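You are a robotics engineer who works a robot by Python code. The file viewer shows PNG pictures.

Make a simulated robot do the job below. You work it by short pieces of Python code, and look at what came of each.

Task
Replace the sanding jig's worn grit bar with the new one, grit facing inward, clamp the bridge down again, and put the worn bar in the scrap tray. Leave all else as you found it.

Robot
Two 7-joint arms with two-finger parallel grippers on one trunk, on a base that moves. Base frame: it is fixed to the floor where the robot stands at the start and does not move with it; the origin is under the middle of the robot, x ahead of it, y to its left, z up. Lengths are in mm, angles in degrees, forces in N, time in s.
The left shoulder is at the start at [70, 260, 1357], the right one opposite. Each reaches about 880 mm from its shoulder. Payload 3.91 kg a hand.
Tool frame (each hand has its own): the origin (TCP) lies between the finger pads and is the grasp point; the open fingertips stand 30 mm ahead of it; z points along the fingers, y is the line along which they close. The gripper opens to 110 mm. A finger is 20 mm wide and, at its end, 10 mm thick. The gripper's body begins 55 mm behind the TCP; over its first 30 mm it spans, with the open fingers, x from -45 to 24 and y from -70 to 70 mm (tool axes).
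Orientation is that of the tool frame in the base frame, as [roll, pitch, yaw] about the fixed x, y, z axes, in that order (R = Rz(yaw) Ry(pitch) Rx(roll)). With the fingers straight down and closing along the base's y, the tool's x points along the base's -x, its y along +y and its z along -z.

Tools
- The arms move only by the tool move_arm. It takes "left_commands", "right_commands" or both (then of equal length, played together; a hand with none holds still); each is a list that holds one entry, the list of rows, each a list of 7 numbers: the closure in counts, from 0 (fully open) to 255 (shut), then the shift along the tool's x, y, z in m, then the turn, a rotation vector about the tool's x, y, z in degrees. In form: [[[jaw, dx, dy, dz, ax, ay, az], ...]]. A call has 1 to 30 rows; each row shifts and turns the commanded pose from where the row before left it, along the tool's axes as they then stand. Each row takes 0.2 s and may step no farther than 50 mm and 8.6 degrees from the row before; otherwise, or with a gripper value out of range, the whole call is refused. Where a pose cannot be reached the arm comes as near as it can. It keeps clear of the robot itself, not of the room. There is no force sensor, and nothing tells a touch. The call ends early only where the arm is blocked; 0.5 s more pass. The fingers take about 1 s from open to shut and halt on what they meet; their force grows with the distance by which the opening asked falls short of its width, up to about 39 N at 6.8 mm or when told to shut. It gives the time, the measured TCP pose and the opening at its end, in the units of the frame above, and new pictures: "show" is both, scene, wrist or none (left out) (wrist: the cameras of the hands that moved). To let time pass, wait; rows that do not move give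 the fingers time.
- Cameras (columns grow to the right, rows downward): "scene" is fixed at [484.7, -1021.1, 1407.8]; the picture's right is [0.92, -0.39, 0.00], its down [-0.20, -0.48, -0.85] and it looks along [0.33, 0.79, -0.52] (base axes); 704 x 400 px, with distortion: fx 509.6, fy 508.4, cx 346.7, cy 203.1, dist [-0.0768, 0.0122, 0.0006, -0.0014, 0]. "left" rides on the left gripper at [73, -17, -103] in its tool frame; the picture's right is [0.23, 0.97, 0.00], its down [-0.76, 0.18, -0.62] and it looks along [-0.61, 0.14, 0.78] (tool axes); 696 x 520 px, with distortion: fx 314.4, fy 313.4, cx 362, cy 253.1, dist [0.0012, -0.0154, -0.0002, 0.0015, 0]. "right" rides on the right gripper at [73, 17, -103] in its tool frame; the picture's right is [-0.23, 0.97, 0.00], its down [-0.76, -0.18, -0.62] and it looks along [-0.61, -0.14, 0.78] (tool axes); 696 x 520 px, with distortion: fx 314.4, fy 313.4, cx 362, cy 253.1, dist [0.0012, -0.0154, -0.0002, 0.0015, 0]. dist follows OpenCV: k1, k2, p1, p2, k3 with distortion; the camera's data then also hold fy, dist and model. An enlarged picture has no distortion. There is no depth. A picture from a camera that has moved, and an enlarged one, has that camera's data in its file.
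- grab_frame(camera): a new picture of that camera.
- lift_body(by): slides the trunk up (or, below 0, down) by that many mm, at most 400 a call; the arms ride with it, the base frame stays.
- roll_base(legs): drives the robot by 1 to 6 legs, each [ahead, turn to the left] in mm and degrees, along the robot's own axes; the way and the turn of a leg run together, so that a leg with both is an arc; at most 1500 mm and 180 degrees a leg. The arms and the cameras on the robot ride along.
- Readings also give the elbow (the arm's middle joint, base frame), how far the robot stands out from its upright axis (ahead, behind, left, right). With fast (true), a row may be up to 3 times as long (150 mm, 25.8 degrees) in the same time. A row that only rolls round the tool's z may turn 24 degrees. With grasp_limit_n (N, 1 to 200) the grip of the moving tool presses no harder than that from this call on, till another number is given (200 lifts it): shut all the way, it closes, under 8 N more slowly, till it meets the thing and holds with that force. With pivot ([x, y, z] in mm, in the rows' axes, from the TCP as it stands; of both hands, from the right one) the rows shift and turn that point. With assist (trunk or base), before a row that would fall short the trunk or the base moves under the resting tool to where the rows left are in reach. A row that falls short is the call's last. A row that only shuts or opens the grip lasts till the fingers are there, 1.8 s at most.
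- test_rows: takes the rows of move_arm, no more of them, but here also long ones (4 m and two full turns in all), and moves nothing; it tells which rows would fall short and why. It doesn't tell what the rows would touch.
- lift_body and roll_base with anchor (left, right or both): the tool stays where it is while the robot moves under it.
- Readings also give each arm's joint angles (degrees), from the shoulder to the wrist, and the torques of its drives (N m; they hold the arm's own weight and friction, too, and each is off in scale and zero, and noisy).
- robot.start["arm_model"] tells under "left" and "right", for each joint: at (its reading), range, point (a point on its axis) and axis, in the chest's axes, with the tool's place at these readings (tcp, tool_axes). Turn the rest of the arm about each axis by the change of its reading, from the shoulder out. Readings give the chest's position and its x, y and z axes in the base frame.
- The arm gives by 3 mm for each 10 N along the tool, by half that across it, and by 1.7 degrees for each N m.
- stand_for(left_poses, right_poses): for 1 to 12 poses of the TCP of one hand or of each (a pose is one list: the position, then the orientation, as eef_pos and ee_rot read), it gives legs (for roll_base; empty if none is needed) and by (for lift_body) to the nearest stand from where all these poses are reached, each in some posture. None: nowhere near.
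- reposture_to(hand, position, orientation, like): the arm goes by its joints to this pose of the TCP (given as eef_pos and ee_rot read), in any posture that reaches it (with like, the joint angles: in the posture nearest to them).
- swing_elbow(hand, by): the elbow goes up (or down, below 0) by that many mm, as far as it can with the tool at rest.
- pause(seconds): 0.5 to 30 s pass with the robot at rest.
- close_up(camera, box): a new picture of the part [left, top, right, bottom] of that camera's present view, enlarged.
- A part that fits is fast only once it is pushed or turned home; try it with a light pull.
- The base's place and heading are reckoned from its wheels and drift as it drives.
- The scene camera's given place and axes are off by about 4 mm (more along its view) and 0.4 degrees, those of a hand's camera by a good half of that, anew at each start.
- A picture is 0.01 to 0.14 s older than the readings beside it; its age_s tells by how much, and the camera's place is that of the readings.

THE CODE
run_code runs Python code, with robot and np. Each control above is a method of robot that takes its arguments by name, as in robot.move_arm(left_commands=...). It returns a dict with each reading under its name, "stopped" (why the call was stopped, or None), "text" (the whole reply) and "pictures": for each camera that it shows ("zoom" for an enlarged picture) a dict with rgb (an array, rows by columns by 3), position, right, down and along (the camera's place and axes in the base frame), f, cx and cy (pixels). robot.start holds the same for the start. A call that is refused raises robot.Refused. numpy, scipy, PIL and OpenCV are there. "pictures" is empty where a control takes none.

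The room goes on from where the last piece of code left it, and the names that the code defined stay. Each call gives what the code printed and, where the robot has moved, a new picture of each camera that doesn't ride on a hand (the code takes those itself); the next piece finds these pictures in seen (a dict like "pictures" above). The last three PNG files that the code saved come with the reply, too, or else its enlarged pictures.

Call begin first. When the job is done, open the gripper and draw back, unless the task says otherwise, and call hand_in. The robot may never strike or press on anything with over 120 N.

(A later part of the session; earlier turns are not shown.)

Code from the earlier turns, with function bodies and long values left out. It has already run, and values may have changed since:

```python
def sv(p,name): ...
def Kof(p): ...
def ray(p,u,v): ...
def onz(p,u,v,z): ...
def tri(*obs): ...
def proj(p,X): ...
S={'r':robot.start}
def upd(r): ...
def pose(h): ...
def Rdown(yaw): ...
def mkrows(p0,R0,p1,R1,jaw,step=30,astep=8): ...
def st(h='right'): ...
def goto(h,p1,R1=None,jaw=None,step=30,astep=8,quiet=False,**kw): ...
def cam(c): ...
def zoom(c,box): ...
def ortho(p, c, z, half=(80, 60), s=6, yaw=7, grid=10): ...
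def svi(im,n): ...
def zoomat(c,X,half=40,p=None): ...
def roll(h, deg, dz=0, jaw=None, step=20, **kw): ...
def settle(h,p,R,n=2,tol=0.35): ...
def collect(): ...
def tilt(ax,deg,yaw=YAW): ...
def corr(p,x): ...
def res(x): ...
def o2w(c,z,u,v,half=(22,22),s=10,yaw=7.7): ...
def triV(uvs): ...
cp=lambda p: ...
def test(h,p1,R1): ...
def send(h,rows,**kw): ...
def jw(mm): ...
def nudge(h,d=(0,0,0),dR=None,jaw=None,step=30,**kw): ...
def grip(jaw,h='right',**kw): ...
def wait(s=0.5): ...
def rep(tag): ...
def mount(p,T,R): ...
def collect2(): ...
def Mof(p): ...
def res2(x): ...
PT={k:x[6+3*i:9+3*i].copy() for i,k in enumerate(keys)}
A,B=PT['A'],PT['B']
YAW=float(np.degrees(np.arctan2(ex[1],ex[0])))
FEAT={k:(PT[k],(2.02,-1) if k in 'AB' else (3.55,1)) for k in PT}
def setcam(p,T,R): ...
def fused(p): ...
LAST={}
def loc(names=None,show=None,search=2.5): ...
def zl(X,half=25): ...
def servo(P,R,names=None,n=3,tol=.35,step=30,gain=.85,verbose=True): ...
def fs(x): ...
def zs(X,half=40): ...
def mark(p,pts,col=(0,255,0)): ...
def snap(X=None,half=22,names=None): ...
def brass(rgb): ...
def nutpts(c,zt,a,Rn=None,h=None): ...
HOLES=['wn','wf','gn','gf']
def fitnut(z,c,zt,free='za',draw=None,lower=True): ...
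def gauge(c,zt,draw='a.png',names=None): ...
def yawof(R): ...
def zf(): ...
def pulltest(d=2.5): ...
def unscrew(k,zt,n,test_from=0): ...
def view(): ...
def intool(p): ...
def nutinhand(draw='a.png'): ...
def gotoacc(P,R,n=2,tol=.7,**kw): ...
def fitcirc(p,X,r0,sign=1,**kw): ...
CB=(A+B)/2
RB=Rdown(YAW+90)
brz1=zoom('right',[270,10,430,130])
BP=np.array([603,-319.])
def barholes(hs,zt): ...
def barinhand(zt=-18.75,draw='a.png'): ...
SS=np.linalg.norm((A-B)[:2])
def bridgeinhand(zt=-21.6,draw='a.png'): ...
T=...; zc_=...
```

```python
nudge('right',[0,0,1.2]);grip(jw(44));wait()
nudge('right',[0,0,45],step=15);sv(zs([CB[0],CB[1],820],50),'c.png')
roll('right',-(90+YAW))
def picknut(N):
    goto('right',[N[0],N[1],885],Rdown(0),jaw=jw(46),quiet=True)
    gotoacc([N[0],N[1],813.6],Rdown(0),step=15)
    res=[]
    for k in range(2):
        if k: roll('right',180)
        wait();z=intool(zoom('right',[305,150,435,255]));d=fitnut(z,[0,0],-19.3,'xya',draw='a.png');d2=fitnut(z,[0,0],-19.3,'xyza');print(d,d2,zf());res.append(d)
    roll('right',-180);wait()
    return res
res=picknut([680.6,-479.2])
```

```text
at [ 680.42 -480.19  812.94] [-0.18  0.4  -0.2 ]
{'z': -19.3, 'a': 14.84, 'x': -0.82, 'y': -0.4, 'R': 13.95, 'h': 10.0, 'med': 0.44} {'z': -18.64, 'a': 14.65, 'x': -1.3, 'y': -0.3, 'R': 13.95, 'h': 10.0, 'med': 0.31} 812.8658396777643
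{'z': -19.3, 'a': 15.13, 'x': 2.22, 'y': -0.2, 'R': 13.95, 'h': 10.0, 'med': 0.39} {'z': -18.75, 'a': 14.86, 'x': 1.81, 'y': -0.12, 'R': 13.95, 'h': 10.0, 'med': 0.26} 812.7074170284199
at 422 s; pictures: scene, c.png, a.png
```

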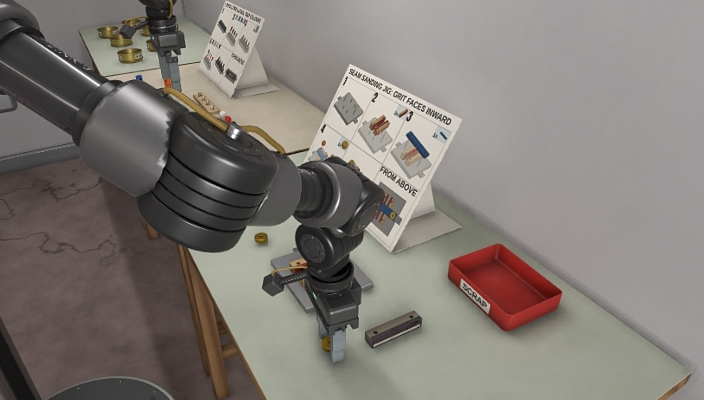

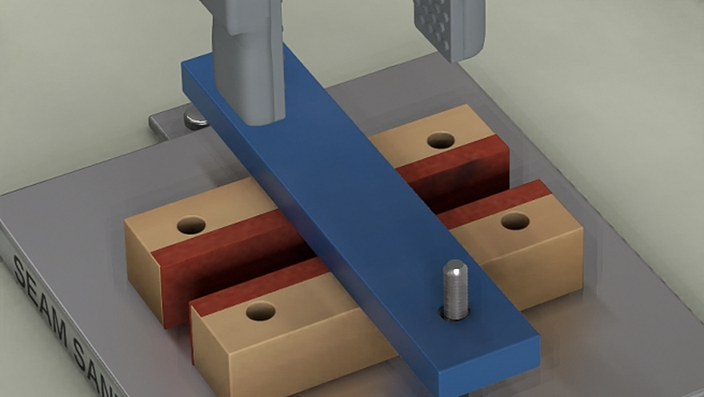

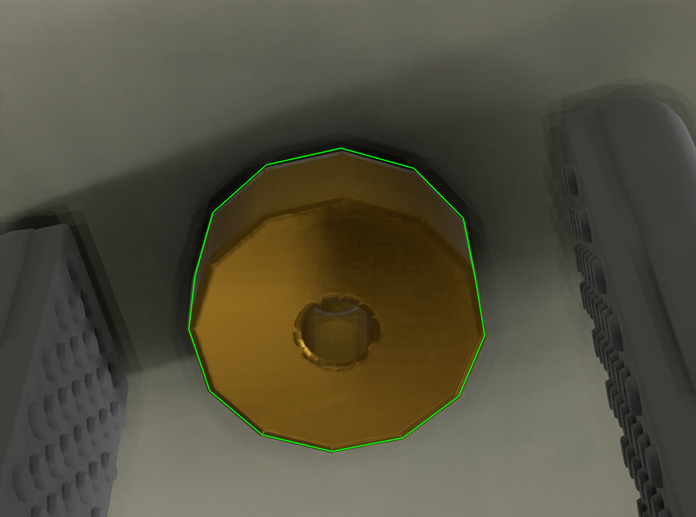

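```python
def nih(draw='a.png'):
    z=intool(zoom('right',[305,150,435,255]));d=fitnut(z,[0,0],-19.3,'xyza',draw=draw);d['x']=round(d['x']-.25,2);return d
def centre_on_nut():
    for i in range(4):
        d=nih();print(d)
        if abs(d['x'])<.4 and abs(d['y'])<.7 and abs(d['z']+19.2)<.9:break
        nudge('right',.75*np.array([d['x'],d['y'],d['z']+19.2]));wait()
    return d
d0=centre_on_nut()
print(grip(255));wait();print(nih())
nudge('right',[0,0,10],step=5);nudge('right',[0,0,65],step=20);wait();d1=nih();print(d1)
goto('right',[B[0],B[1],888],Rdown(0))
servo([B[0],B[1],886],Rdown(0),names=HOLES,n=1,tol=.6);print(LAST['used'])
```

```text
{'z': -18.47, 'a': 14.66, 'x': -1.98, 'y': -0.43, 'R': 13.95, 'h': 10.0, 'med': 0.33}
{'z': -19.24, 'a': 14.59, 'x': -0.94, 'y': 0.01, 'R': 13.95, 'h': 10.0, 'med': 0.29}
{'z': -19.13, 'a': 14.56, 'x': -0.02, 'y': -0.29, 'R': 13.95, 'h': 10.0, 'med': 0.28}
26.4
{'z': -19.27, 'a': 14.93, 'x': 0.17, 'y': -0.14, 'R': 13.95, 'h': 10.0, 'med': 0.46}
{'z': -19.45, 'a': 14.77, 'x': 0.3, 'y': -0.17, 'R': 13.95, 'h': 10.0, 'med': 0.44}
right pos [734.4, -355.9, 888.7] rot [-179.9, 0.1, 180.0] open 26.4 q [66.9, 33.6, -89.4, 77.1, -73.4, -16.0, 137.5] tq [21.76, 1.71, 6.28, 1.3, 0.08, -0.01, 0.05] t 429.5
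  err [ 0.6   0.06 -2.8 ] [-0.08  0.12 -0.03] feat 4
  err [ 0.28 -0.63 -0.29] [-0.12  0.15 -0.03] feat 4
['wn', 'wf', 'gn', 'gf']
at 431 s; pictures: scene, a.png
```

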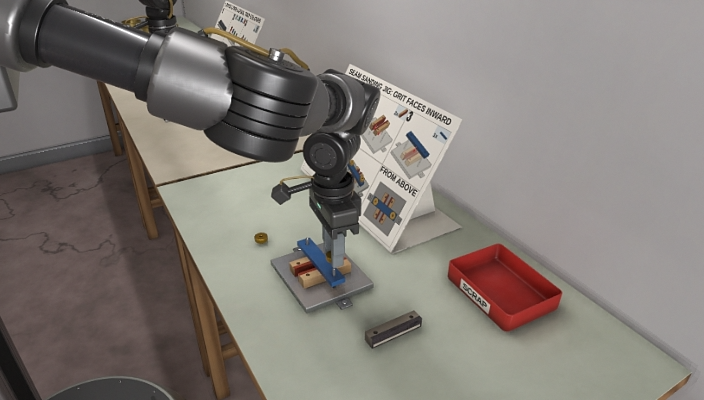

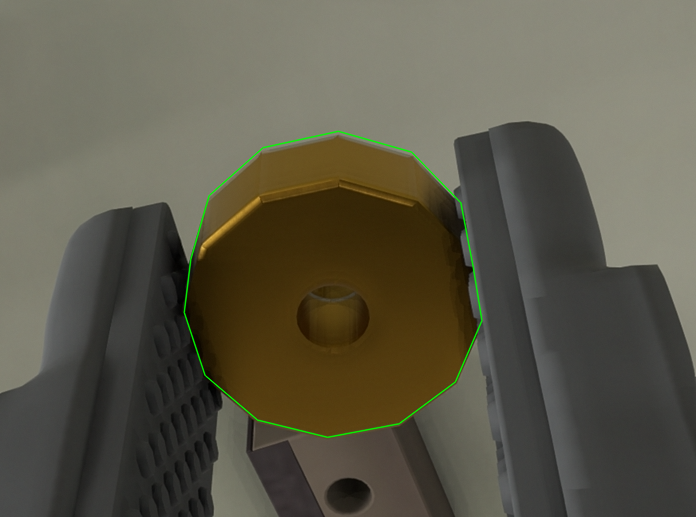

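```python
def seat_nut(c,d):
    tg=np.array([c[0]-.7*d['x'],c[1]-.5*d['y'],0])
    nudge('right',[0,0,-12.5],step=5)
    T,R=servo([tg[0],tg[1],873],Rdown(0),names=HOLES,n=4,tol=.45);print(LAST['used'])
    assert np.linalg.norm((T-tg)[:2])<.9
    zc_=T[2]
    for i in range(9):
        nudge('right',[0,0,-2],step=1);zc_-=2;wait();T,R,m=loc(HOLES)
        print(round(zc_,1),T-tg,m,S['r']['right_joint torques'])
        if T[2]-zc_>1.9:print('resisting');break
    print(nih(),'nut top',T[2]+d['z'])
seat_nut(B,d1);sv(zs(B,25),'b.png')
```

```text
err [ 0.59  0.25 -0.71] [-0.11  0.09 -0.03] feat 4
  err [-0.71  0.36 -0.6 ] [ 0.42 -0.13 -0.06] feat 4
  err [ 0.32 -0.6   0.08] [-0.07  0.05 -0.06] feat 3
  err [ 0.25 -0.51 -0.01] [-0.07  0.05 -0.06] feat 3
  err [-0.37  0.74  0.22] [-0.02  0.08 -0.04] feat 4
['wn', 'wf', 'gn', 'gf']
870.8 [ -0.21  -0.41 870.8 ] 4 [22.19, 1.4, 5.14, 1.18, 0.03, 0.0, 0.09]
868.8 [  0.29  -0.44 868.84] 4 [21.85, 1.69, 5.75, 1.47, 0.02, 0.03, 0.08]
866.8 [  0.46  -0.15 866.19] 4 [22.33, 2.4, 6.48, 1.11, 0.17, -0.18, 0.04]
864.8 [  0.2   -0.28 864.76] 4 [21.23, 2.82, 5.54, 0.59, -0.29, -0.33, 0.03]
862.8 [  0.18  -0.18 862.26] 4 [21.58, 1.48, 5.4, 0.91, 0.0, -0.11, -0.01]
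860.8 [  0.27  -0.07 860.92] 4 [21.44, 2.16, 5.79, 0.97, 0.01, -0.12, 0.08]
858.8 [ -0.02   0.46 858.82] 3 [21.04, 2.64, 5.05, 0.18, -0.5, -0.35, -0.02]
856.8 [ -0.02   0.47 858.81] 3 [19.24, 3.19, 3.58, -0.33, -0.36, -0.36, 0.0]
resisting
{'z': -19.77, 'a': 14.95, 'x': 0.28, 'y': -0.16, 'R': 13.95, 'h': 10.0, 'med': 0.37} nut top 839.3575639397112
at 446 s; pictures: scene, a.png, b.png
```

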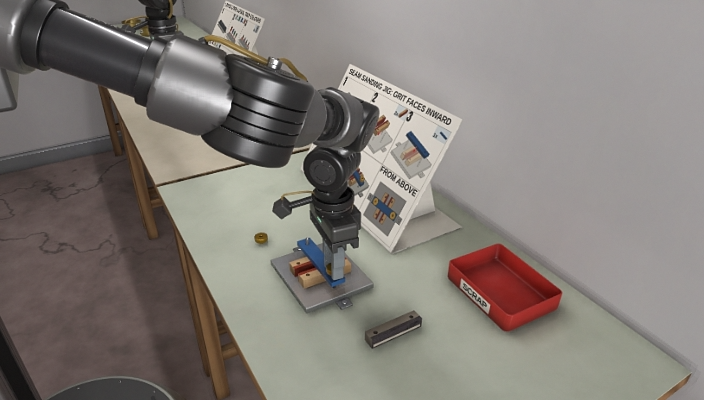

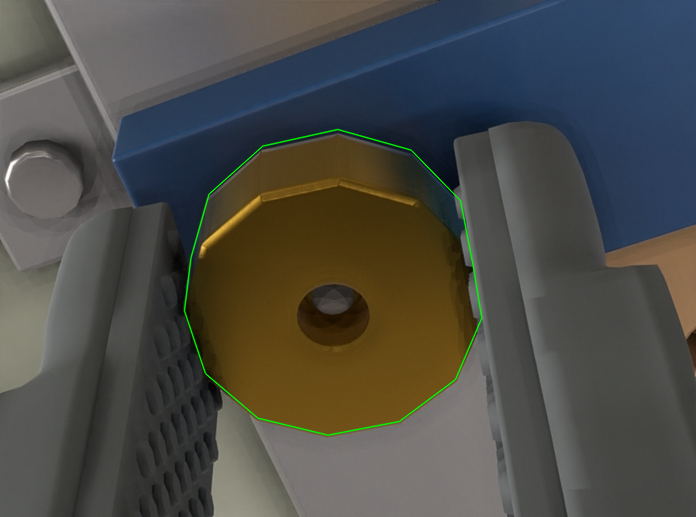

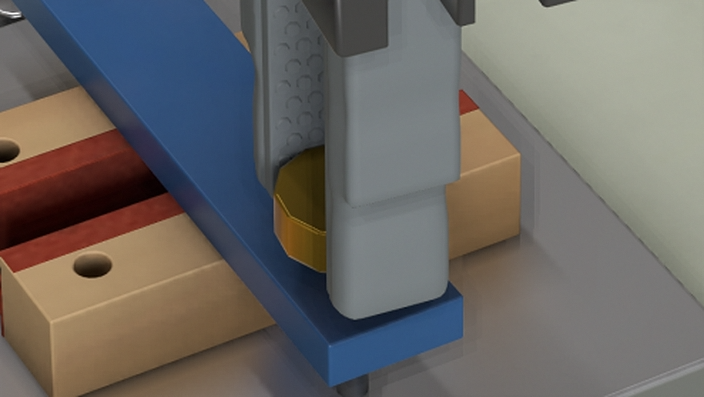

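```python
def start_thread(k):
    nudge('right',[0,0,1.0]);roll('right',300,step=15);wait();print('back-turned',zf())
    nudge('right',[0,0,-.7]);roll('right',-300,dz=-.83,step=12);wait()
    T,R,m=loc(HOLES);print('after first stroke',T,nih(),S['r']['right_joint torques'])
    nudge('right',[0,0,1.5]);grip(jw(42));wait()
    d,T,R,m=gauge(PT[k],838.6);print(d,T,m);return d['z']
def screw(k,zt,deg=300):
    c=PT[k];d,T,R,m=gauge(c,zt);zt=d['z']
    e=np.array([c[0],c[1],zt+19.2])-T
    assert d['med']<1.5 and np.linalg.norm(e)<4,(d,e)
    if np.linalg.norm(e[:2])>.6 or abs(e[2])>1: nudge('right',e*.7)
    roll('right',deg,step=22);o=grip(255);S['bad']=False
    roll('right',-deg,dz=-deg/360,step=12);wait()
    print('  stroke end: open',o,S['r']['right_opening'],'rot',S['r']['right_ee_rot'],'tq',S['r']['right_joint torques'])
    grip(jw(42));wait()
    d,T,R,m=gauge(c,zt-deg/360);print(k,'nut',zt,'->',d['z'],'a',d['a'],'med',d['med'],'feat',m,'yaw',round(yawof(R),2));return d['z']
zB=start_thread('B')
zB=screw('B',zB)
```

```text
back-turned 857.2634479119031
after first stroke [ 735.49 -355.37  856.6 ] {'z': -18.8, 'a': 16.98, 'x': 0.14, 'y': -0.21, 'R': 13.95, 'h': 10.0, 'med': 0.53} [21.45, 3.8, 4.98, 0.8, -0.81, -0.43, 0.05]
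{'z': 838.68, 'a': 23.0, 'x': 735.03, 'y': -355.9, 'R': 13.95, 'h': 10.0, 'med': 3.1} [ 735.19 -356.4   858.35] 3
Traceback (most recent call last):
  File "code56", line 18, in <module>
    zB=screw('B',zB)
  File "code56", line 10, in screw
    assert d['med']<1.5 and np.linalg.norm(e)<4,(d,e)
           ^^^^^^^^^^^^^^^^^^^^^^^^^^^^^^^^^^^^
AssertionError: ({'z': 838.7, 'a': 23.0, 'x': 735.03, 'y': -355.9, 'R': 13.95, 'h': 10.0, 'med': 3.01}, array([-0.15,  0.5 , -0.45]))
at 459 s; pictures: scene, a.png
```

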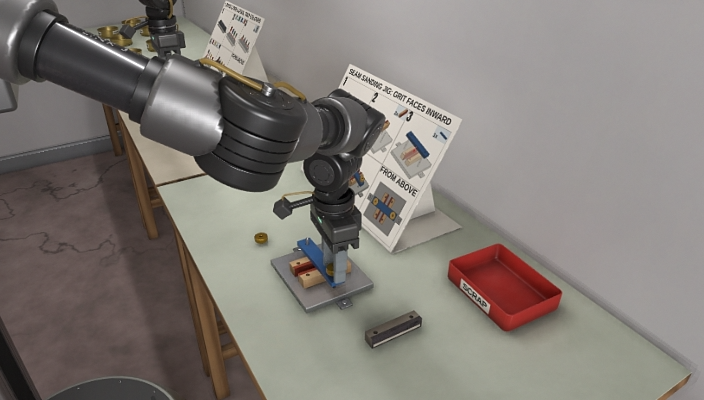

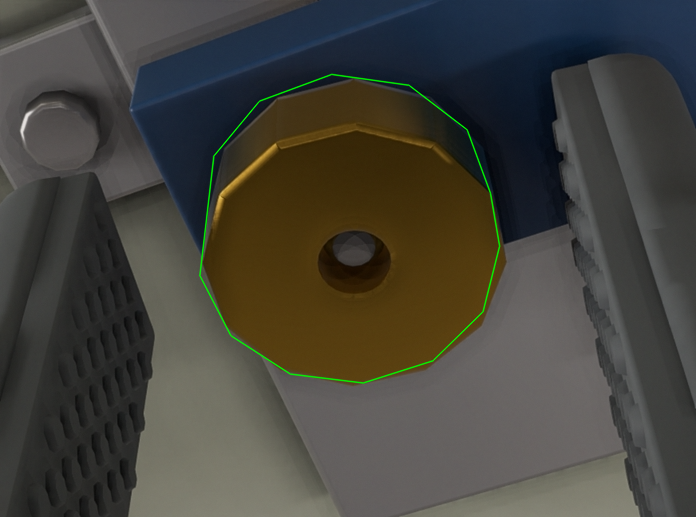

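```python
T,R,m=loc(HOLES,show='c.png');print(T,LAST['used'])
for k in HOLES+['A']:
    P,r,sc,im=fitcirc(zl(PT[k],20),PT[k],*FEAT[k][1],search=2,rr=.2);print(k,P-PT[k],round(r,2),round(sc,2))
z=zl([B[0],B[1],838.6],24)
print(fitnut(z,B,838.6,'zay',draw='a.png'),fitnut(z,B,838.6,'xyza'))
sv(zs(B,25),'b.png')
```

```text
[ 735.19 -356.4   858.35] ['wn', 'wf', 'gn']
wn [-0.   -0.04  0.  ] 3.61 0.99
wf [ 0.03 -0.    0.  ] 3.53 1.12
gn [-0.05  0.04  0.  ] 3.54 1.07
gf [ 1.7 -1.9  0. ] 3.74 0.04
A [-1.19 -2.3   0.  ] 0.87 1.0
{'z': 838.88, 'a': 16.56, 'x': 735.03, 'y': -355.38, 'R': 13.95, 'h': 10.0, 'med': 0.33} {'z': 838.78, 'a': 16.57, 'x': 735.11, 'y': -355.39, 'R': 13.95, 'h': 10.0, 'med': 0.36}
at 459 s; pictures: c.png, a.png, b.png
```

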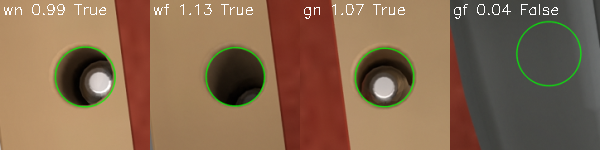

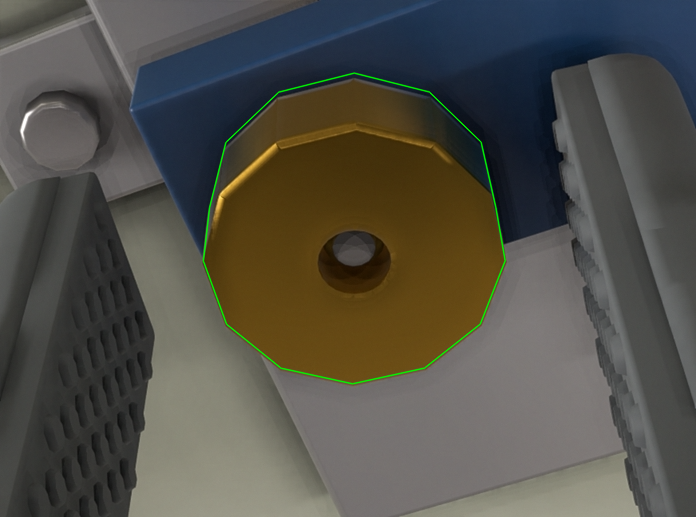

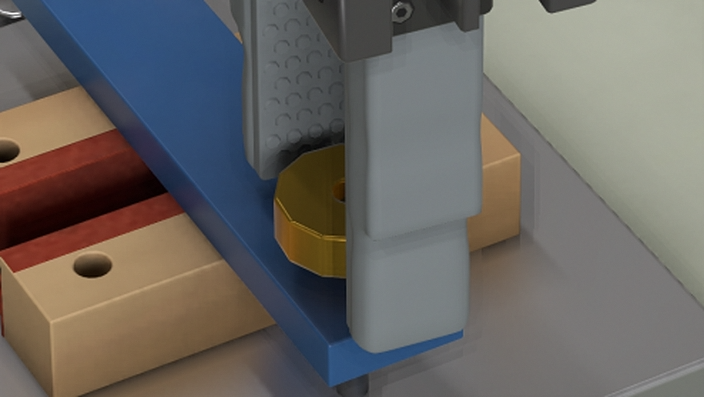

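```python
def gauge(c,zt,draw='a.png',names=None):
    T,R,m=loc(names or HOLES);d=fitnut(zl([c[0],c[1],zt],24),c,zt,'zay',draw=draw);return d,T,R,m
def screw(k,zt,deg=300):
    c=PT[k];d,T,R,m=gauge(c,zt);zt=d['z']
    e=np.array([c[0],d['y'],zt+19.2])-T
    assert d['med']<1.5 and np.linalg.norm(e)<4,(d,e)
    if np.linalg.norm(e[:2])>.6 or abs(e[2])>1: nudge('right',e*.7)
    roll('right',deg,step=22);o=grip(255);S['bad']=False
    roll('right',-deg,dz=-deg/360,step=12);wait()
    print('  stroke end: open',o,S['r']['right_opening'],'rot',S['r']['right_ee_rot'],'tq',S['r']['right_joint torques'])
    grip(jw(42));wait()
    d,T,R,m=gauge(c,zt-deg/360);print(k,'nut',zt,'->',d['z'],'a',d['a'],'dy',round(d['y']-c[1],2),'med',d['med'],'feat',m,'yaw',round(yawof(R),2));return d['z']
zB=screw('B',838.8);zB=screw('B',zB)
```

```text
stroke end: open 26.0 26.0 rot [179.9, -0.2, 179.9] tq [24.51, 2.48, 7.34, 2.12, 0.14, -0.43, 0.09]
B nut 838.89 -> 838.05 a 16.53 dy 0.55 med 0.28 feat 3 yaw -0.05
  stroke end: open 26.2 26.2 rot [-179.9, 0.1, 180.0] tq [24.06, 2.2, 6.82, 2.29, 0.19, -0.34, 0.01]
B nut 838.05 -> 837.22 a 16.21 dy 0.56 med 0.28 feat 3 yaw 0.05
at 484 s; pictures: scene, a.png
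```

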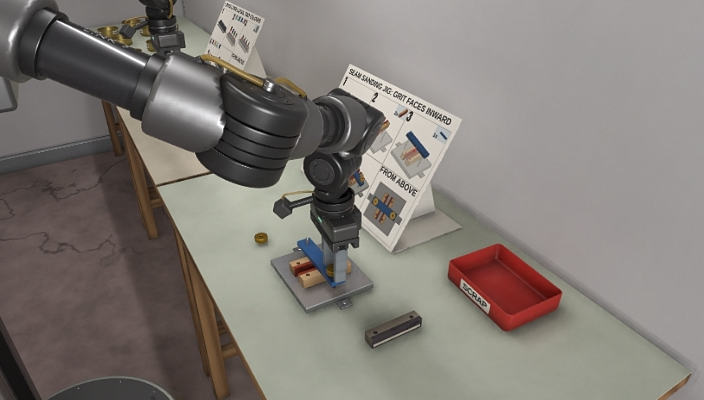

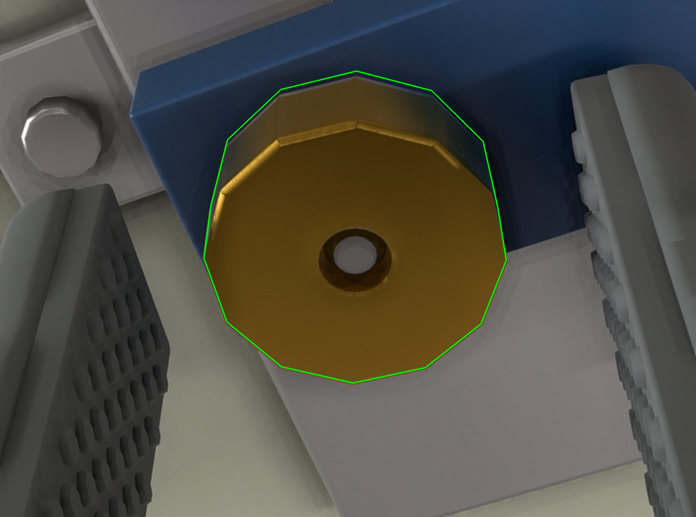

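```python
zB=screw('B',zB)
nudge('right',[0,0,35],step=12)
goto('right',[651,-150,890],Rdown(0),jaw=jw(46))
gotoacc([651,-149.8,813.5],Rdown(0),step=15)
d0=centre_on_nut()
print(grip(255));wait();print(nih())
nudge('right',[0,0,10],step=5);nudge('right',[0,0,65],step=20);wait();d1=nih();print(d1)
goto('right',[A[0],A[1],888],Rdown(0))
servo([A[0],A[1],886],Rdown(0),names=HOLES+['B'],n=1,tol=.6);print(LAST['used'])
sv(zl(A,35),'b.png')
print(fitnut(zl([B[0],B[1],836.4],24),B,836.4,'xya',draw='c.png'))
```

```text
stroke end: open 26.3 26.3 rot [-180.0, 0.1, 179.6] tq [22.15, 4.38, 5.27, 0.65, -0.37, -0.54, 0.01]
B nut 837.22 -> 836.18 a 15.64 dy 0.54 med 0.3 feat 3 yaw 0.03
right pos [652.8, -150.0, 889.9] rot [180.0, 0.1, -180.0] open 46.2 q [69.6, 9.9, -98.2, 83.1, -75.9, -18.6, 168.8] tq [21.41, -2.12, 6.29, 1.88, 0.19, -0.16, -0.05] t 500.6
at [ 651.17 -150.25  813.36] [ 0.27 -0.12  0.16]
{'z': -19.23, 'a': 14.87, 'x': -0.25, 'y': -0.11, 'R': 13.95, 'h': 10.0, 'med': 0.34}
26.2
{'z': -19.3, 'a': 15.35, 'x': -0.13, 'y': -0.12, 'R': 13.95, 'h': 10.0, 'med': 0.4}
{'z': -19.48, 'a': 15.27, 'x': -0.01, 'y': -0.14, 'R': 13.95, 'h': 10.0, 'med': 0.43}
right pos [719.8, -247.8, 887.6] rot [-179.9, -0.1, -179.9] open 26.2 q [70.8, 20.7, -98.0, 76.2, -71.3, -13.8, 150.8] tq [23.22, -1.06, 5.38, 1.41, -0.14, -0.11, -0.01] t 509.6
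  err [ 1.6  -1.15 -1.6 ] [ 0.06 -0.1  -0.03] feat 3
  err [ 0.53 -0.06  0.13] [ 0.1  -0.12  0.03] feat 3
['wn', 'gn', 'B']
{'z': 836.4, 'a': 15.86, 'x': 735.06, 'y': -355.62, 'R': 13.95, 'h': 10.0, 'med': 0.45}
at 511 s; pictures: scene, a.png, b.png, c.png
```

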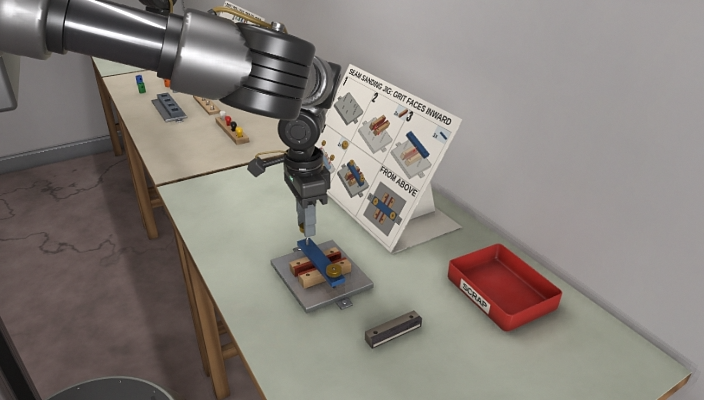

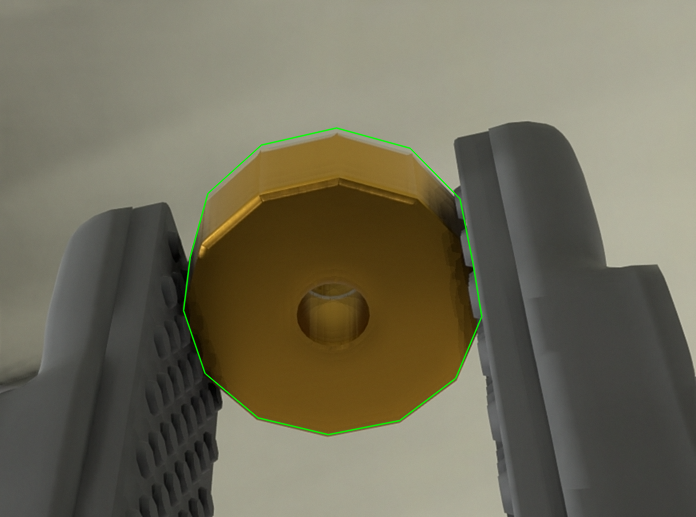

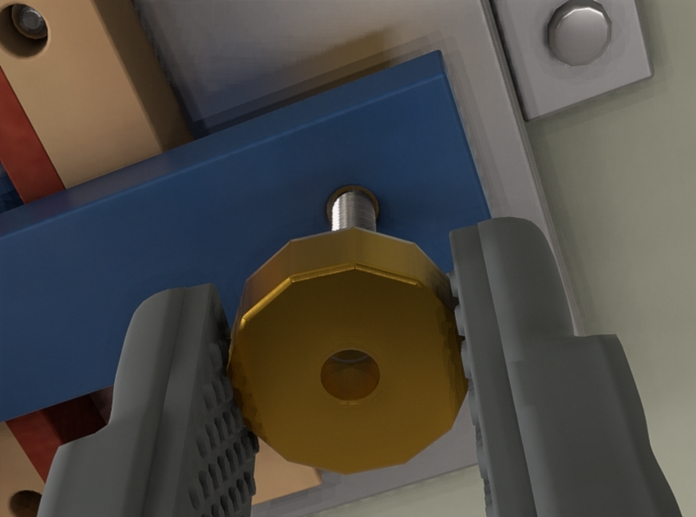

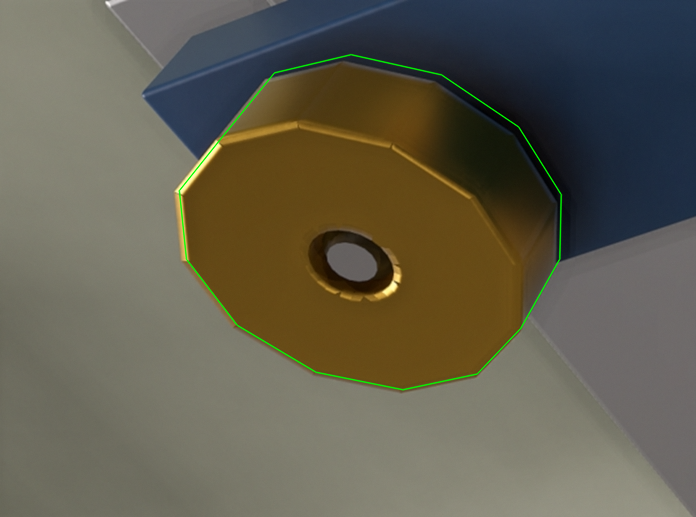

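```python
seat_nut(A+[0,.4,0],d1);sv(zs(A,25),'b.png')
```

```text
err [ 0.34  0.19 -0.47] [ 0.07 -0.13 -0.18] feat 3
  err [-0.14  0.2   0.02] [0.03 0.22 0.1 ] feat 3
  err [-0.29  0.14  0.26] [0.04 0.21 0.13] feat 3
  err [ 0.36 -0.29  0.47] [-0.14 -0.26  0.13] feat 3
  err [-0.2   0.88 -0.22] [0.   0.17 0.11] feat 2
['wn', 'gn']
Traceback (most recent call last):
  File "code60", line 1, in <module>
    seat_nut(A+[0,.4,0],d1);sv(zs(A,25),'b.png')
    ~~~~~~~~^^^^^^^^^^^^^^^
  File "code55", line 5, in seat_nut
    assert np.linalg.norm((T-tg)[:2])<.9
           ^^^^^^^^^^^^^^^^^^^^^^^^^^^^^
AssertionError
at 517 s; pictures: scene, 1983_zoom.png, 1984_zoom.png, 1985_zoom.png
```

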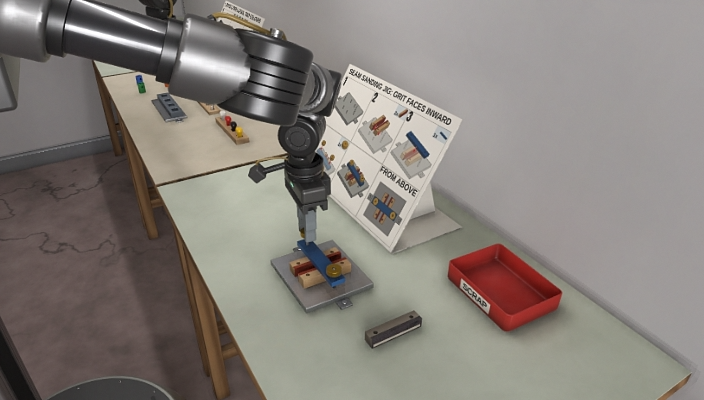

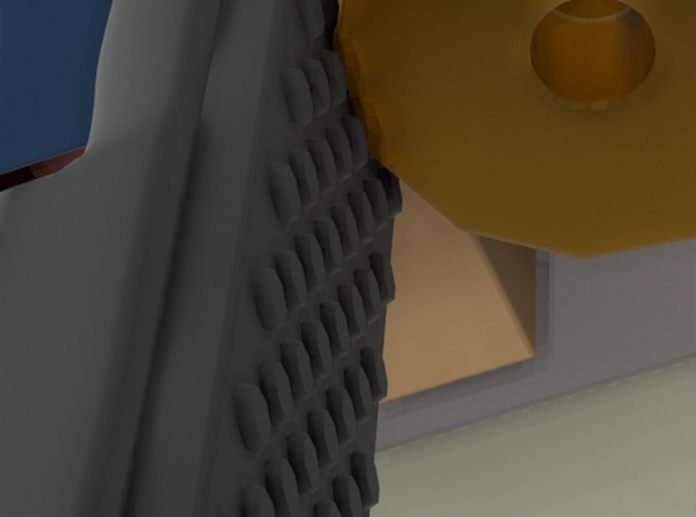

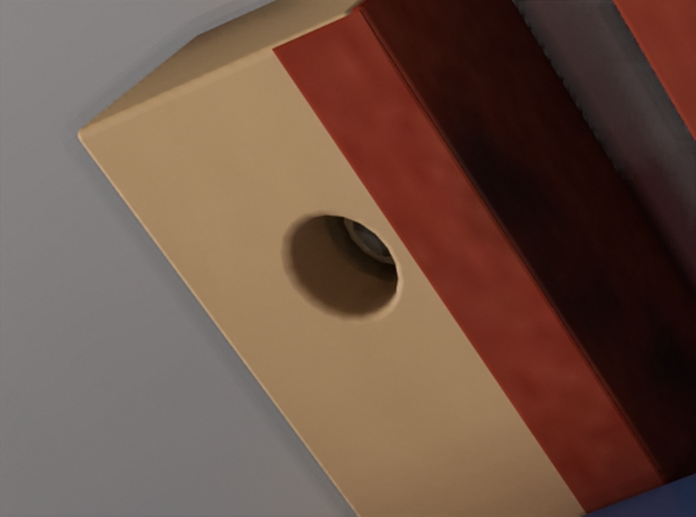

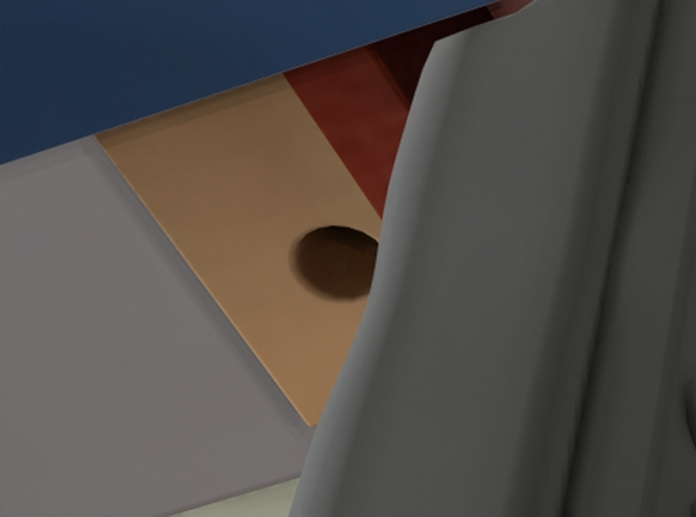

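```python
tg=np.array([A[0],A[1]+.45,0])
for i in range(5):
    T,R,m=loc(HOLES);e=tg-T;e[2]=0;print(e,m)
    if np.linalg.norm(e)<.45:break
    nudge('right',e*.6);wait()
zc_=T[2]
for i in range(9):
    nudge('right',[0,0,-2],step=1);zc_-=2;wait();T,R,m=loc(HOLES)
    print(round(zc_,1),T-tg,m,S['r']['right_joint torques'])
    if T[2]-zc_>1.7:print('resisting');break
print(nih(),'nut top',T[2]+d1['z']);sv(zs(A,25),'b.png')
```

```text
[-0.21  0.86  0.  ] 2
[-0.16  0.89  0.  ] 2
[ 0.15 -0.36  0.  ] 3
870.8 [  0.06   0.45 871.25] 3 [23.07, -0.68, 5.69, 0.91, 0.08, -0.07, -0.01]
868.8 [  0.51   0.64 869.4 ] 3 [23.01, -0.97, 5.61, 1.38, 0.02, -0.04, 0.04]
866.8 [  0.35   0.05 867.6 ] 3 [23.1, -0.67, 5.22, 1.03, 0.08, -0.15, 0.01]
864.8 [  0.48   0.3  865.64] 3 [23.34, -0.51, 5.51, 0.93, 0.14, -0.22, -0.05]
862.8 [ -0.16   0.81 863.83] 3 [22.44, -0.49, 5.49, 1.48, 0.06, -0.08, 0.1]
860.8 [  0.04   0.57 861.86] 3 [22.99, -0.69, 5.52, 0.98, 0.12, -0.08, 0.01]
858.8 [ -0.32   0.39 859.37] 2 [23.48, -0.83, 5.92, 1.07, 0.37, -0.08, 0.03]
856.8 [ -0.32   0.39 859.35] 2 [20.63, -1.06, 4.82, 0.94, 0.55, -0.14, 0.11]
resisting
{'z': -19.33, 'a': 15.1, 'x': -0.22, 'y': -0.11, 'R': 13.95, 'h': 10.0, 'med': 0.35} nut top 839.866651030354
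at 528 s; pictures: scene, a.png, b.png
```

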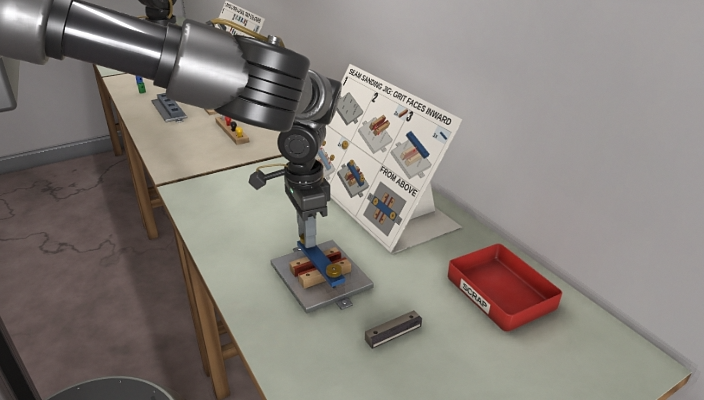

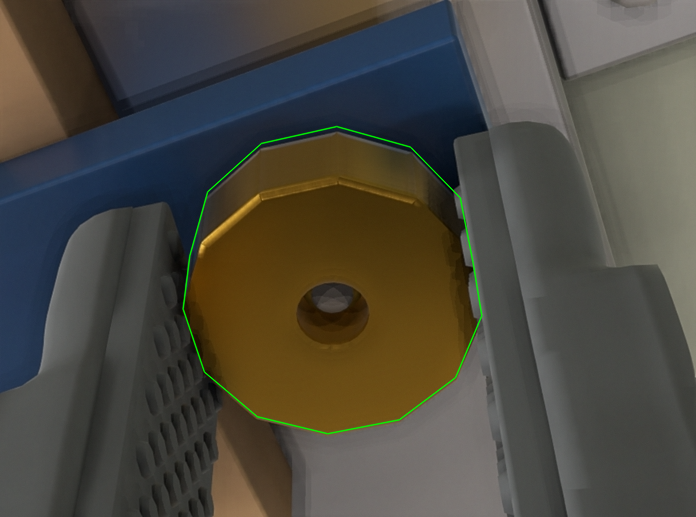

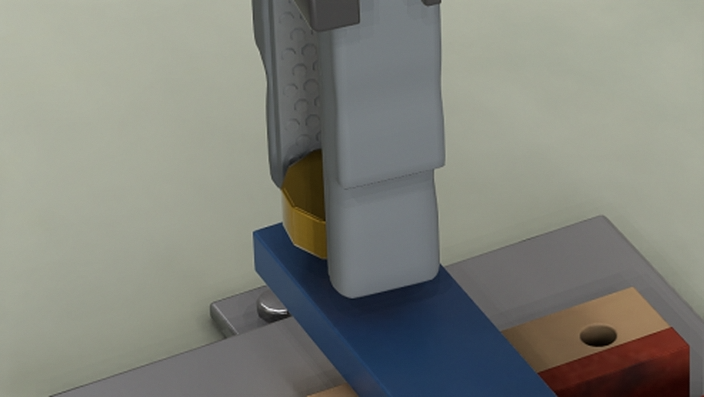

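```python
zA=start_thread('A')
for i in range(3): zA=screw('A',zA)
```

```text
back-turned 858.2900016627817
after first stroke [ 720.75 -247.54  857.51] {'z': -18.99, 'a': 16.53, 'x': 0.38, 'y': -0.19, 'R': 13.95, 'h': 10.0, 'med': 0.57} [22.42, -1.06, 5.36, 1.72, 0.33, -0.04, -0.03]
{'z': 838.82, 'a': 16.35, 'x': 721.05, 'y': -247.97, 'R': 13.95, 'h': 10.0, 'med': 0.35} [ 721.03 -247.8   859.07] 3
  stroke end: open 26.2 26.2 rot [179.8, 0.1, -179.9] tq [24.79, -0.36, 5.73, 2.17, 0.18, -0.17, -0.07]
A nut 838.83 -> 837.9 a 16.12 dy 0.57 med 0.33 feat 3 yaw 0.15
  stroke end: open 26.4 26.4 rot [179.9, 0.1, -179.8] tq [24.06, -0.14, 5.97, 1.61, 0.23, -0.23, 0.02]
A nut 837.88 -> 837.04 a 16.07 dy 0.54 med 0.35 feat 3 yaw 0.26
  stroke end: open 26.1 26.1 rot [179.9, 0.1, -179.9] tq [25.61, -0.54, 6.52, 2.25, 0.26, -0.3, -0.03]
A nut 837.04 -> 836.27 a 15.92 dy 0.55 med 0.33 feat 3 yaw 0.12
at 578 s; pictures: scene, a.png
```

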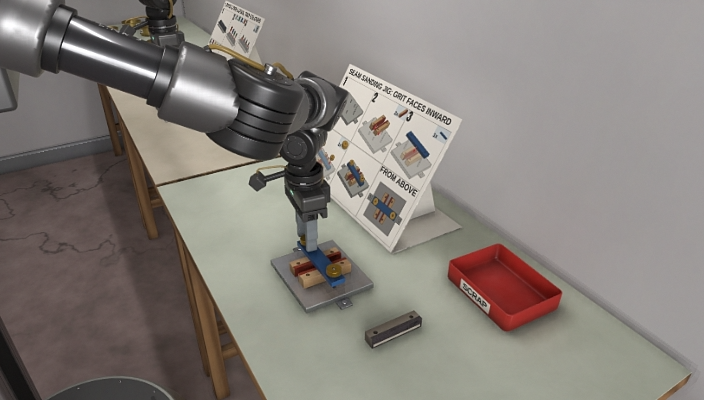

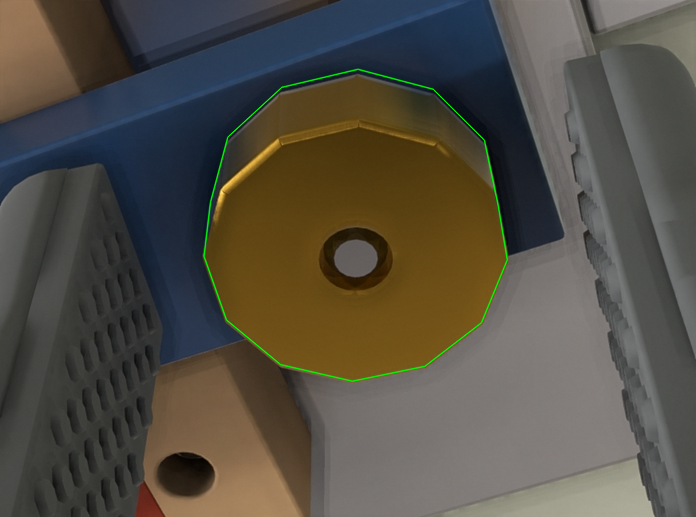

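```python
def tq7(n=1):
    v=[S['r']['right_joint torques'][6]]
    for i in range(n-1): wait();v.append(S['r']['right_joint torques'][6])
    return float(np.mean(v))
def tighten(k,zt,maxdeg,step=15,lim=.45,start=300):
    c=PT[k];d,T,R,m=gauge(c,zt);zt=d['z'];a0=d['a']
    e=np.array([c[0],d['y'],zt+19.2])-T
    assert d['med']<1.5 and np.linalg.norm(e)<4,(d,e)
    if np.linalg.norm(e[:2])>.6 or abs(e[2])>1: nudge('right',e*.7)
    st_=start+((a0-15+15)%30-15)-yawof(R)
    roll('right',st_,step=22);o=grip(255);wait();t0=tq7(2);y0=S['r']['right_ee_rot'][2];n0=nih();done=0
    print('start',k,zt,'open',o,'tq0',t0,n0)
    while done<maxdeg:
        s=min(step,maxdeg-done);roll('right',-s,dz=-s/360,step=5);done+=s;wait();t=tq7(2);n=nih()
        lag=((S['r']['right_ee_rot'][2]-y0+done+180)%360)-180
        print('  ',done,'tq7 %.2f lag %.1f open %.1f a %.1f z %.2f'%(t,lag,S['r']['right_opening'],n['a'],n['z']))
        if abs(t)>lim or abs(((n['a']-n0['a']+15)%30)-15)>4: break
    return done,st_
def letgo(k,zt):
    grip(jw(42));wait();y=yawof(pose('right')[1])
    y=y%360
    if y>340:y-=360
    roll('right',-y,step=22) if abs(y)>.3 else None
    wait();d,T,R,m=gauge(PT[k],zt);print(k,'nut',d,m);return d['z']
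print(tighten('A',zA,180,step=30));zA=letgo('A',835.8)
```

```text
start A 836.27 open 26.0 tq0 0.005 {'z': -19.21, 'a': 16.43, 'x': -0.54, 'y': 0.1, 'R': 13.95, 'h': 10.0, 'med': 0.86}
   30 tq7 -0.01 lag -0.2 open 26.0 a 15.2 z -18.26
   60 tq7 -0.04 lag 0.1 open 26.0 a 14.4 z -23.71
   90 tq7 0.03 lag -0.3 open 26.0 a 15.2 z -20.51
   120 tq7 0.06 lag -0.1 open 26.0 a 15.3 z -20.23
   150 tq7 -0.01 lag -0.3 open 26.0 a 15.2 z -20.27
   180 tq7 0.01 lag -0.2 open 26.0 a 15.2 z -20.15
(180, np.float64(300.7317072262722))
A nut {'z': 835.76, 'a': 15.46, 'x': 721.05, 'y': -247.95, 'R': 13.95, 'h': 10.0, 'med': 0.3} 3
at 602 s; pictures: scene, a.png
```

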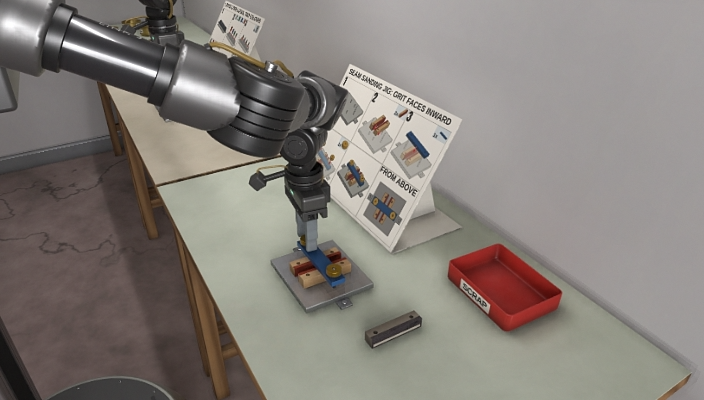

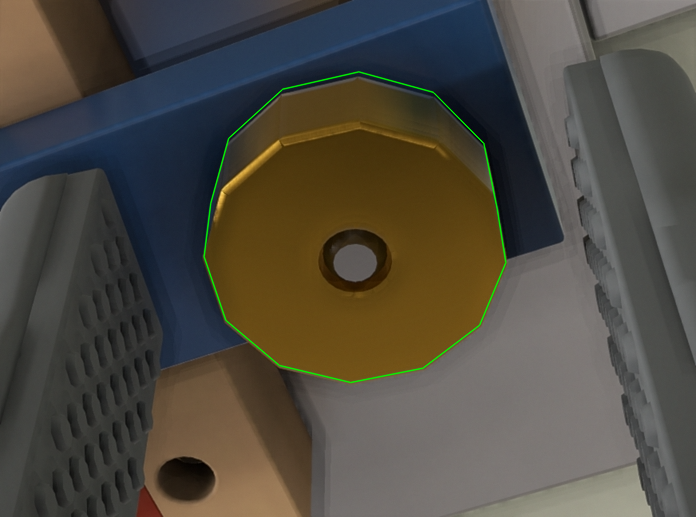

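```python
def over(k,zt):
    nudge('right',[0,0,24],step=12);c=PT[k]
    goto('right',[c[0],c[1],880],Rdown(0),quiet=True)
    servo([c[0],c[1]+.5,876],Rdown(0),names=HOLES,n=1,tol=.6,verbose=False)
    nudge('right',[0,0,zt+19.2-876],step=10);wait()
over('B',836.2)
print(tighten('B',836.2,270,step=15));zB=letgo('B',835.6)
```

```text
start B 836.19 open 26.2 tq0 0.11 {'z': -19.99, 'a': 15.62, 'x': -0.11, 'y': -0.14, 'R': 13.95, 'h': 10.0, 'med': 0.36}
   15 tq7 -0.01 lag 0.0 open 26.2 a 15.7 z -20.06
   30 tq7 -0.05 lag -0.3 open 26.2 a 15.1 z -18.00
   45 tq7 0.05 lag -0.1 open 26.2 a 15.3 z -23.92
   60 tq7 -0.01 lag -0.1 open 26.2 a 14.4 z -23.39
   75 tq7 0.04 lag 0.0 open 26.2 a 15.1 z -20.89
   90 tq7 0.01 lag 0.0 open 26.2 a 15.4 z -20.48
   105 tq7 0.00 lag -0.3 open 26.2 a 15.3 z -20.70
   120 tq7 -0.01 lag 0.1 open 26.2 a 15.3 z -20.53
   135 tq7 0.02 lag 0.1 open 26.2 a 15.4 z -20.43
   150 tq7 0.02 lag 0.2 open 26.2 a 15.3 z -20.15
   165 tq7 0.03 lag 0.1 open 26.2 a 15.2 z -19.74
   180 tq7 0.04 lag 0.1 open 26.2 a 15.3 z -19.53
   195 tq7 0.04 lag 0.0 open 26.2 a 15.6 z -19.95
   210 tq7 0.06 lag 0.0 open 26.2 a 15.4 z -19.89
   225 tq7 0.06 lag -0.1 open 26.2 a 15.5 z -19.88
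   240 tq7 0.06 lag 0.1 open 26.2 a 15.6 z -20.03
   255 tq7 0.07 lag 0.2 open 26.2 a 15.5 z -20.06
   270 tq7 0.15 lag 0.3 open 26.2 a 15.5 z -20.04
(270, np.float64(300.49678179512875))
B nut {'z': 835.48, 'a': 15.47, 'x': 735.03, 'y': -355.36, 'R': 13.95, 'h': 10.0, 'med': 0.29} 3
at 652 s; pictures: scene, a.png
```

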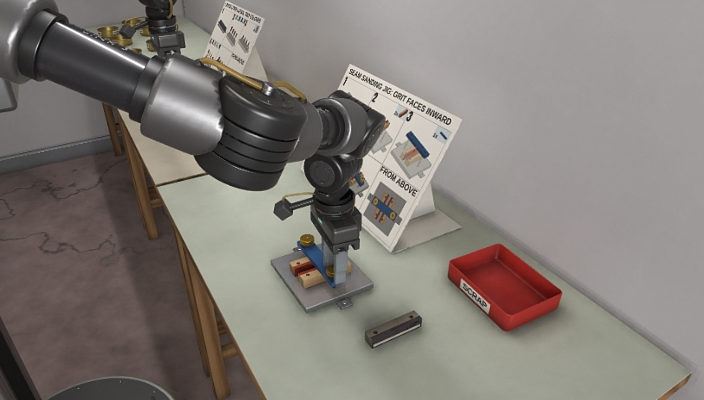

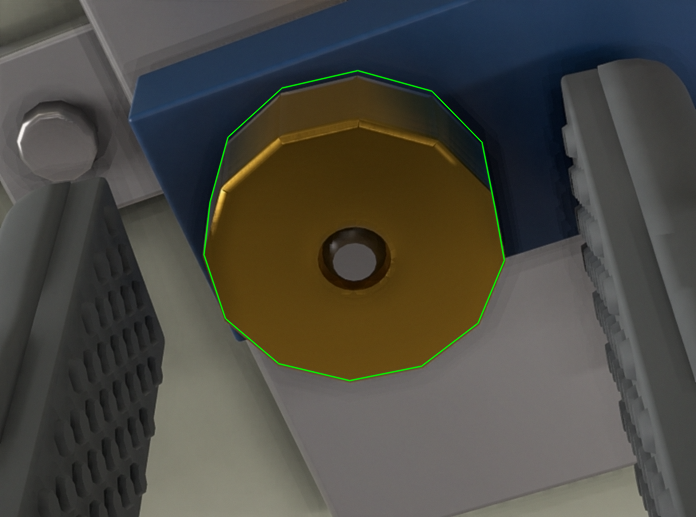

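```python
over('A',835.76)
print(tighten('A',835.76,120,step=10,start=150));zA=letgo('A',835.5)
```

```text
start A 835.77 open 26.0 tq0 0.005 {'z': -20.27, 'a': 15.17, 'x': 0.59, 'y': -0.2, 'R': 13.95, 'h': 10.0, 'med': 0.34}
   10 tq7 0.10 lag 0.1 open 26.0 a 15.1 z -20.22
   20 tq7 0.12 lag -0.3 open 26.0 a 15.2 z -20.22
   30 tq7 0.06 lag -0.2 open 26.0 a 15.0 z -20.08
   40 tq7 0.04 lag 0.0 open 26.0 a 15.2 z -20.22
   50 tq7 0.07 lag -0.3 open 26.0 a 15.3 z -20.13
   60 tq7 0.10 lag -0.1 open 26.0 a 15.2 z -20.18
   70 tq7 0.09 lag -0.2 open 26.0 a 15.4 z -19.95
   80 tq7 0.09 lag 0.0 open 26.0 a 15.4 z -19.97
   90 tq7 0.14 lag -0.4 open 26.0 a 15.4 z -19.88
   100 tq7 0.08 lag -0.3 open 26.0 a 15.3 z -19.82
   110 tq7 0.19 lag -0.2 open 26.0 a 15.6 z -19.81
   120 tq7 0.12 lag -0.3 open 26.0 a 15.3 z -19.89
(120, np.float64(150.68546888295765))
A nut {'z': 835.45, 'a': 15.25, 'x': 721.05, 'y': -248.0, 'R': 13.95, 'h': 10.0, 'med': 0.34} 3
at 686 s; pictures: scene, a.png
```

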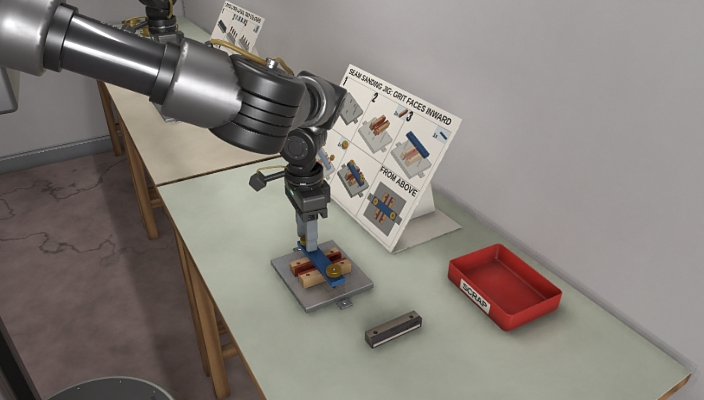

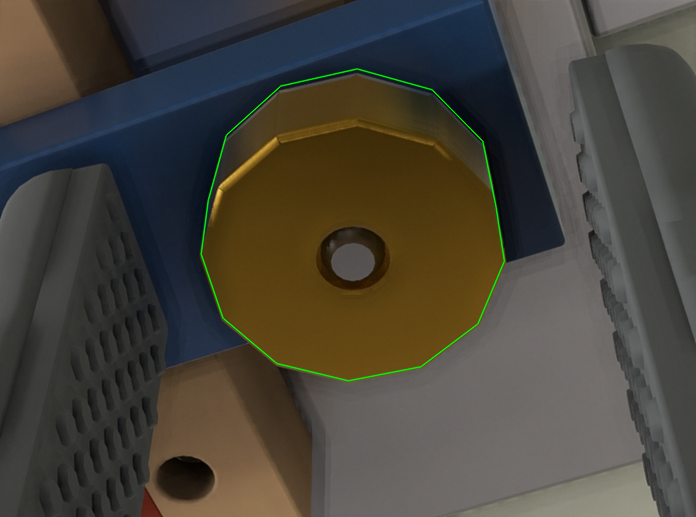

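```python
over('B',835.48)
print(tighten('B',835.48,90,step=10,start=90,lim=.4));zB=letgo('B',835.3)
```

```text
start B 835.6 open 26.1 tq0 -0.024999999999999998 {'z': -19.52, 'a': 15.3, 'x': 0.63, 'y': -0.2, 'R': 13.95, 'h': 10.0, 'med': 0.58}
   10 tq7 0.13 lag -0.2 open 26.1 a 15.3 z -19.46
   20 tq7 0.13 lag -0.1 open 26.1 a 15.4 z -19.42
   30 tq7 0.15 lag 0.0 open 26.1 a 15.3 z -19.54
   40 tq7 0.17 lag -0.1 open 26.1 a 15.3 z -19.54
   50 tq7 0.11 lag 0.1 open 26.1 a 15.2 z -19.47
   60 tq7 0.15 lag 0.1 open 26.1 a 15.4 z -19.55
   70 tq7 0.18 lag 0.0 open 26.1 a 15.7 z -19.51
   80 tq7 0.13 lag 0.0 open 26.1 a 15.8 z -19.75
   90 tq7 0.15 lag 0.1 open 26.1 a 15.8 z -19.69
(90, np.float64(90.46691803374374))
B nut {'z': 835.44, 'a': 16.12, 'x': 735.03, 'y': -355.4, 'R': 13.95, 'h': 10.0, 'med': 0.31} 3
at 713 s; pictures: scene, a.png
```

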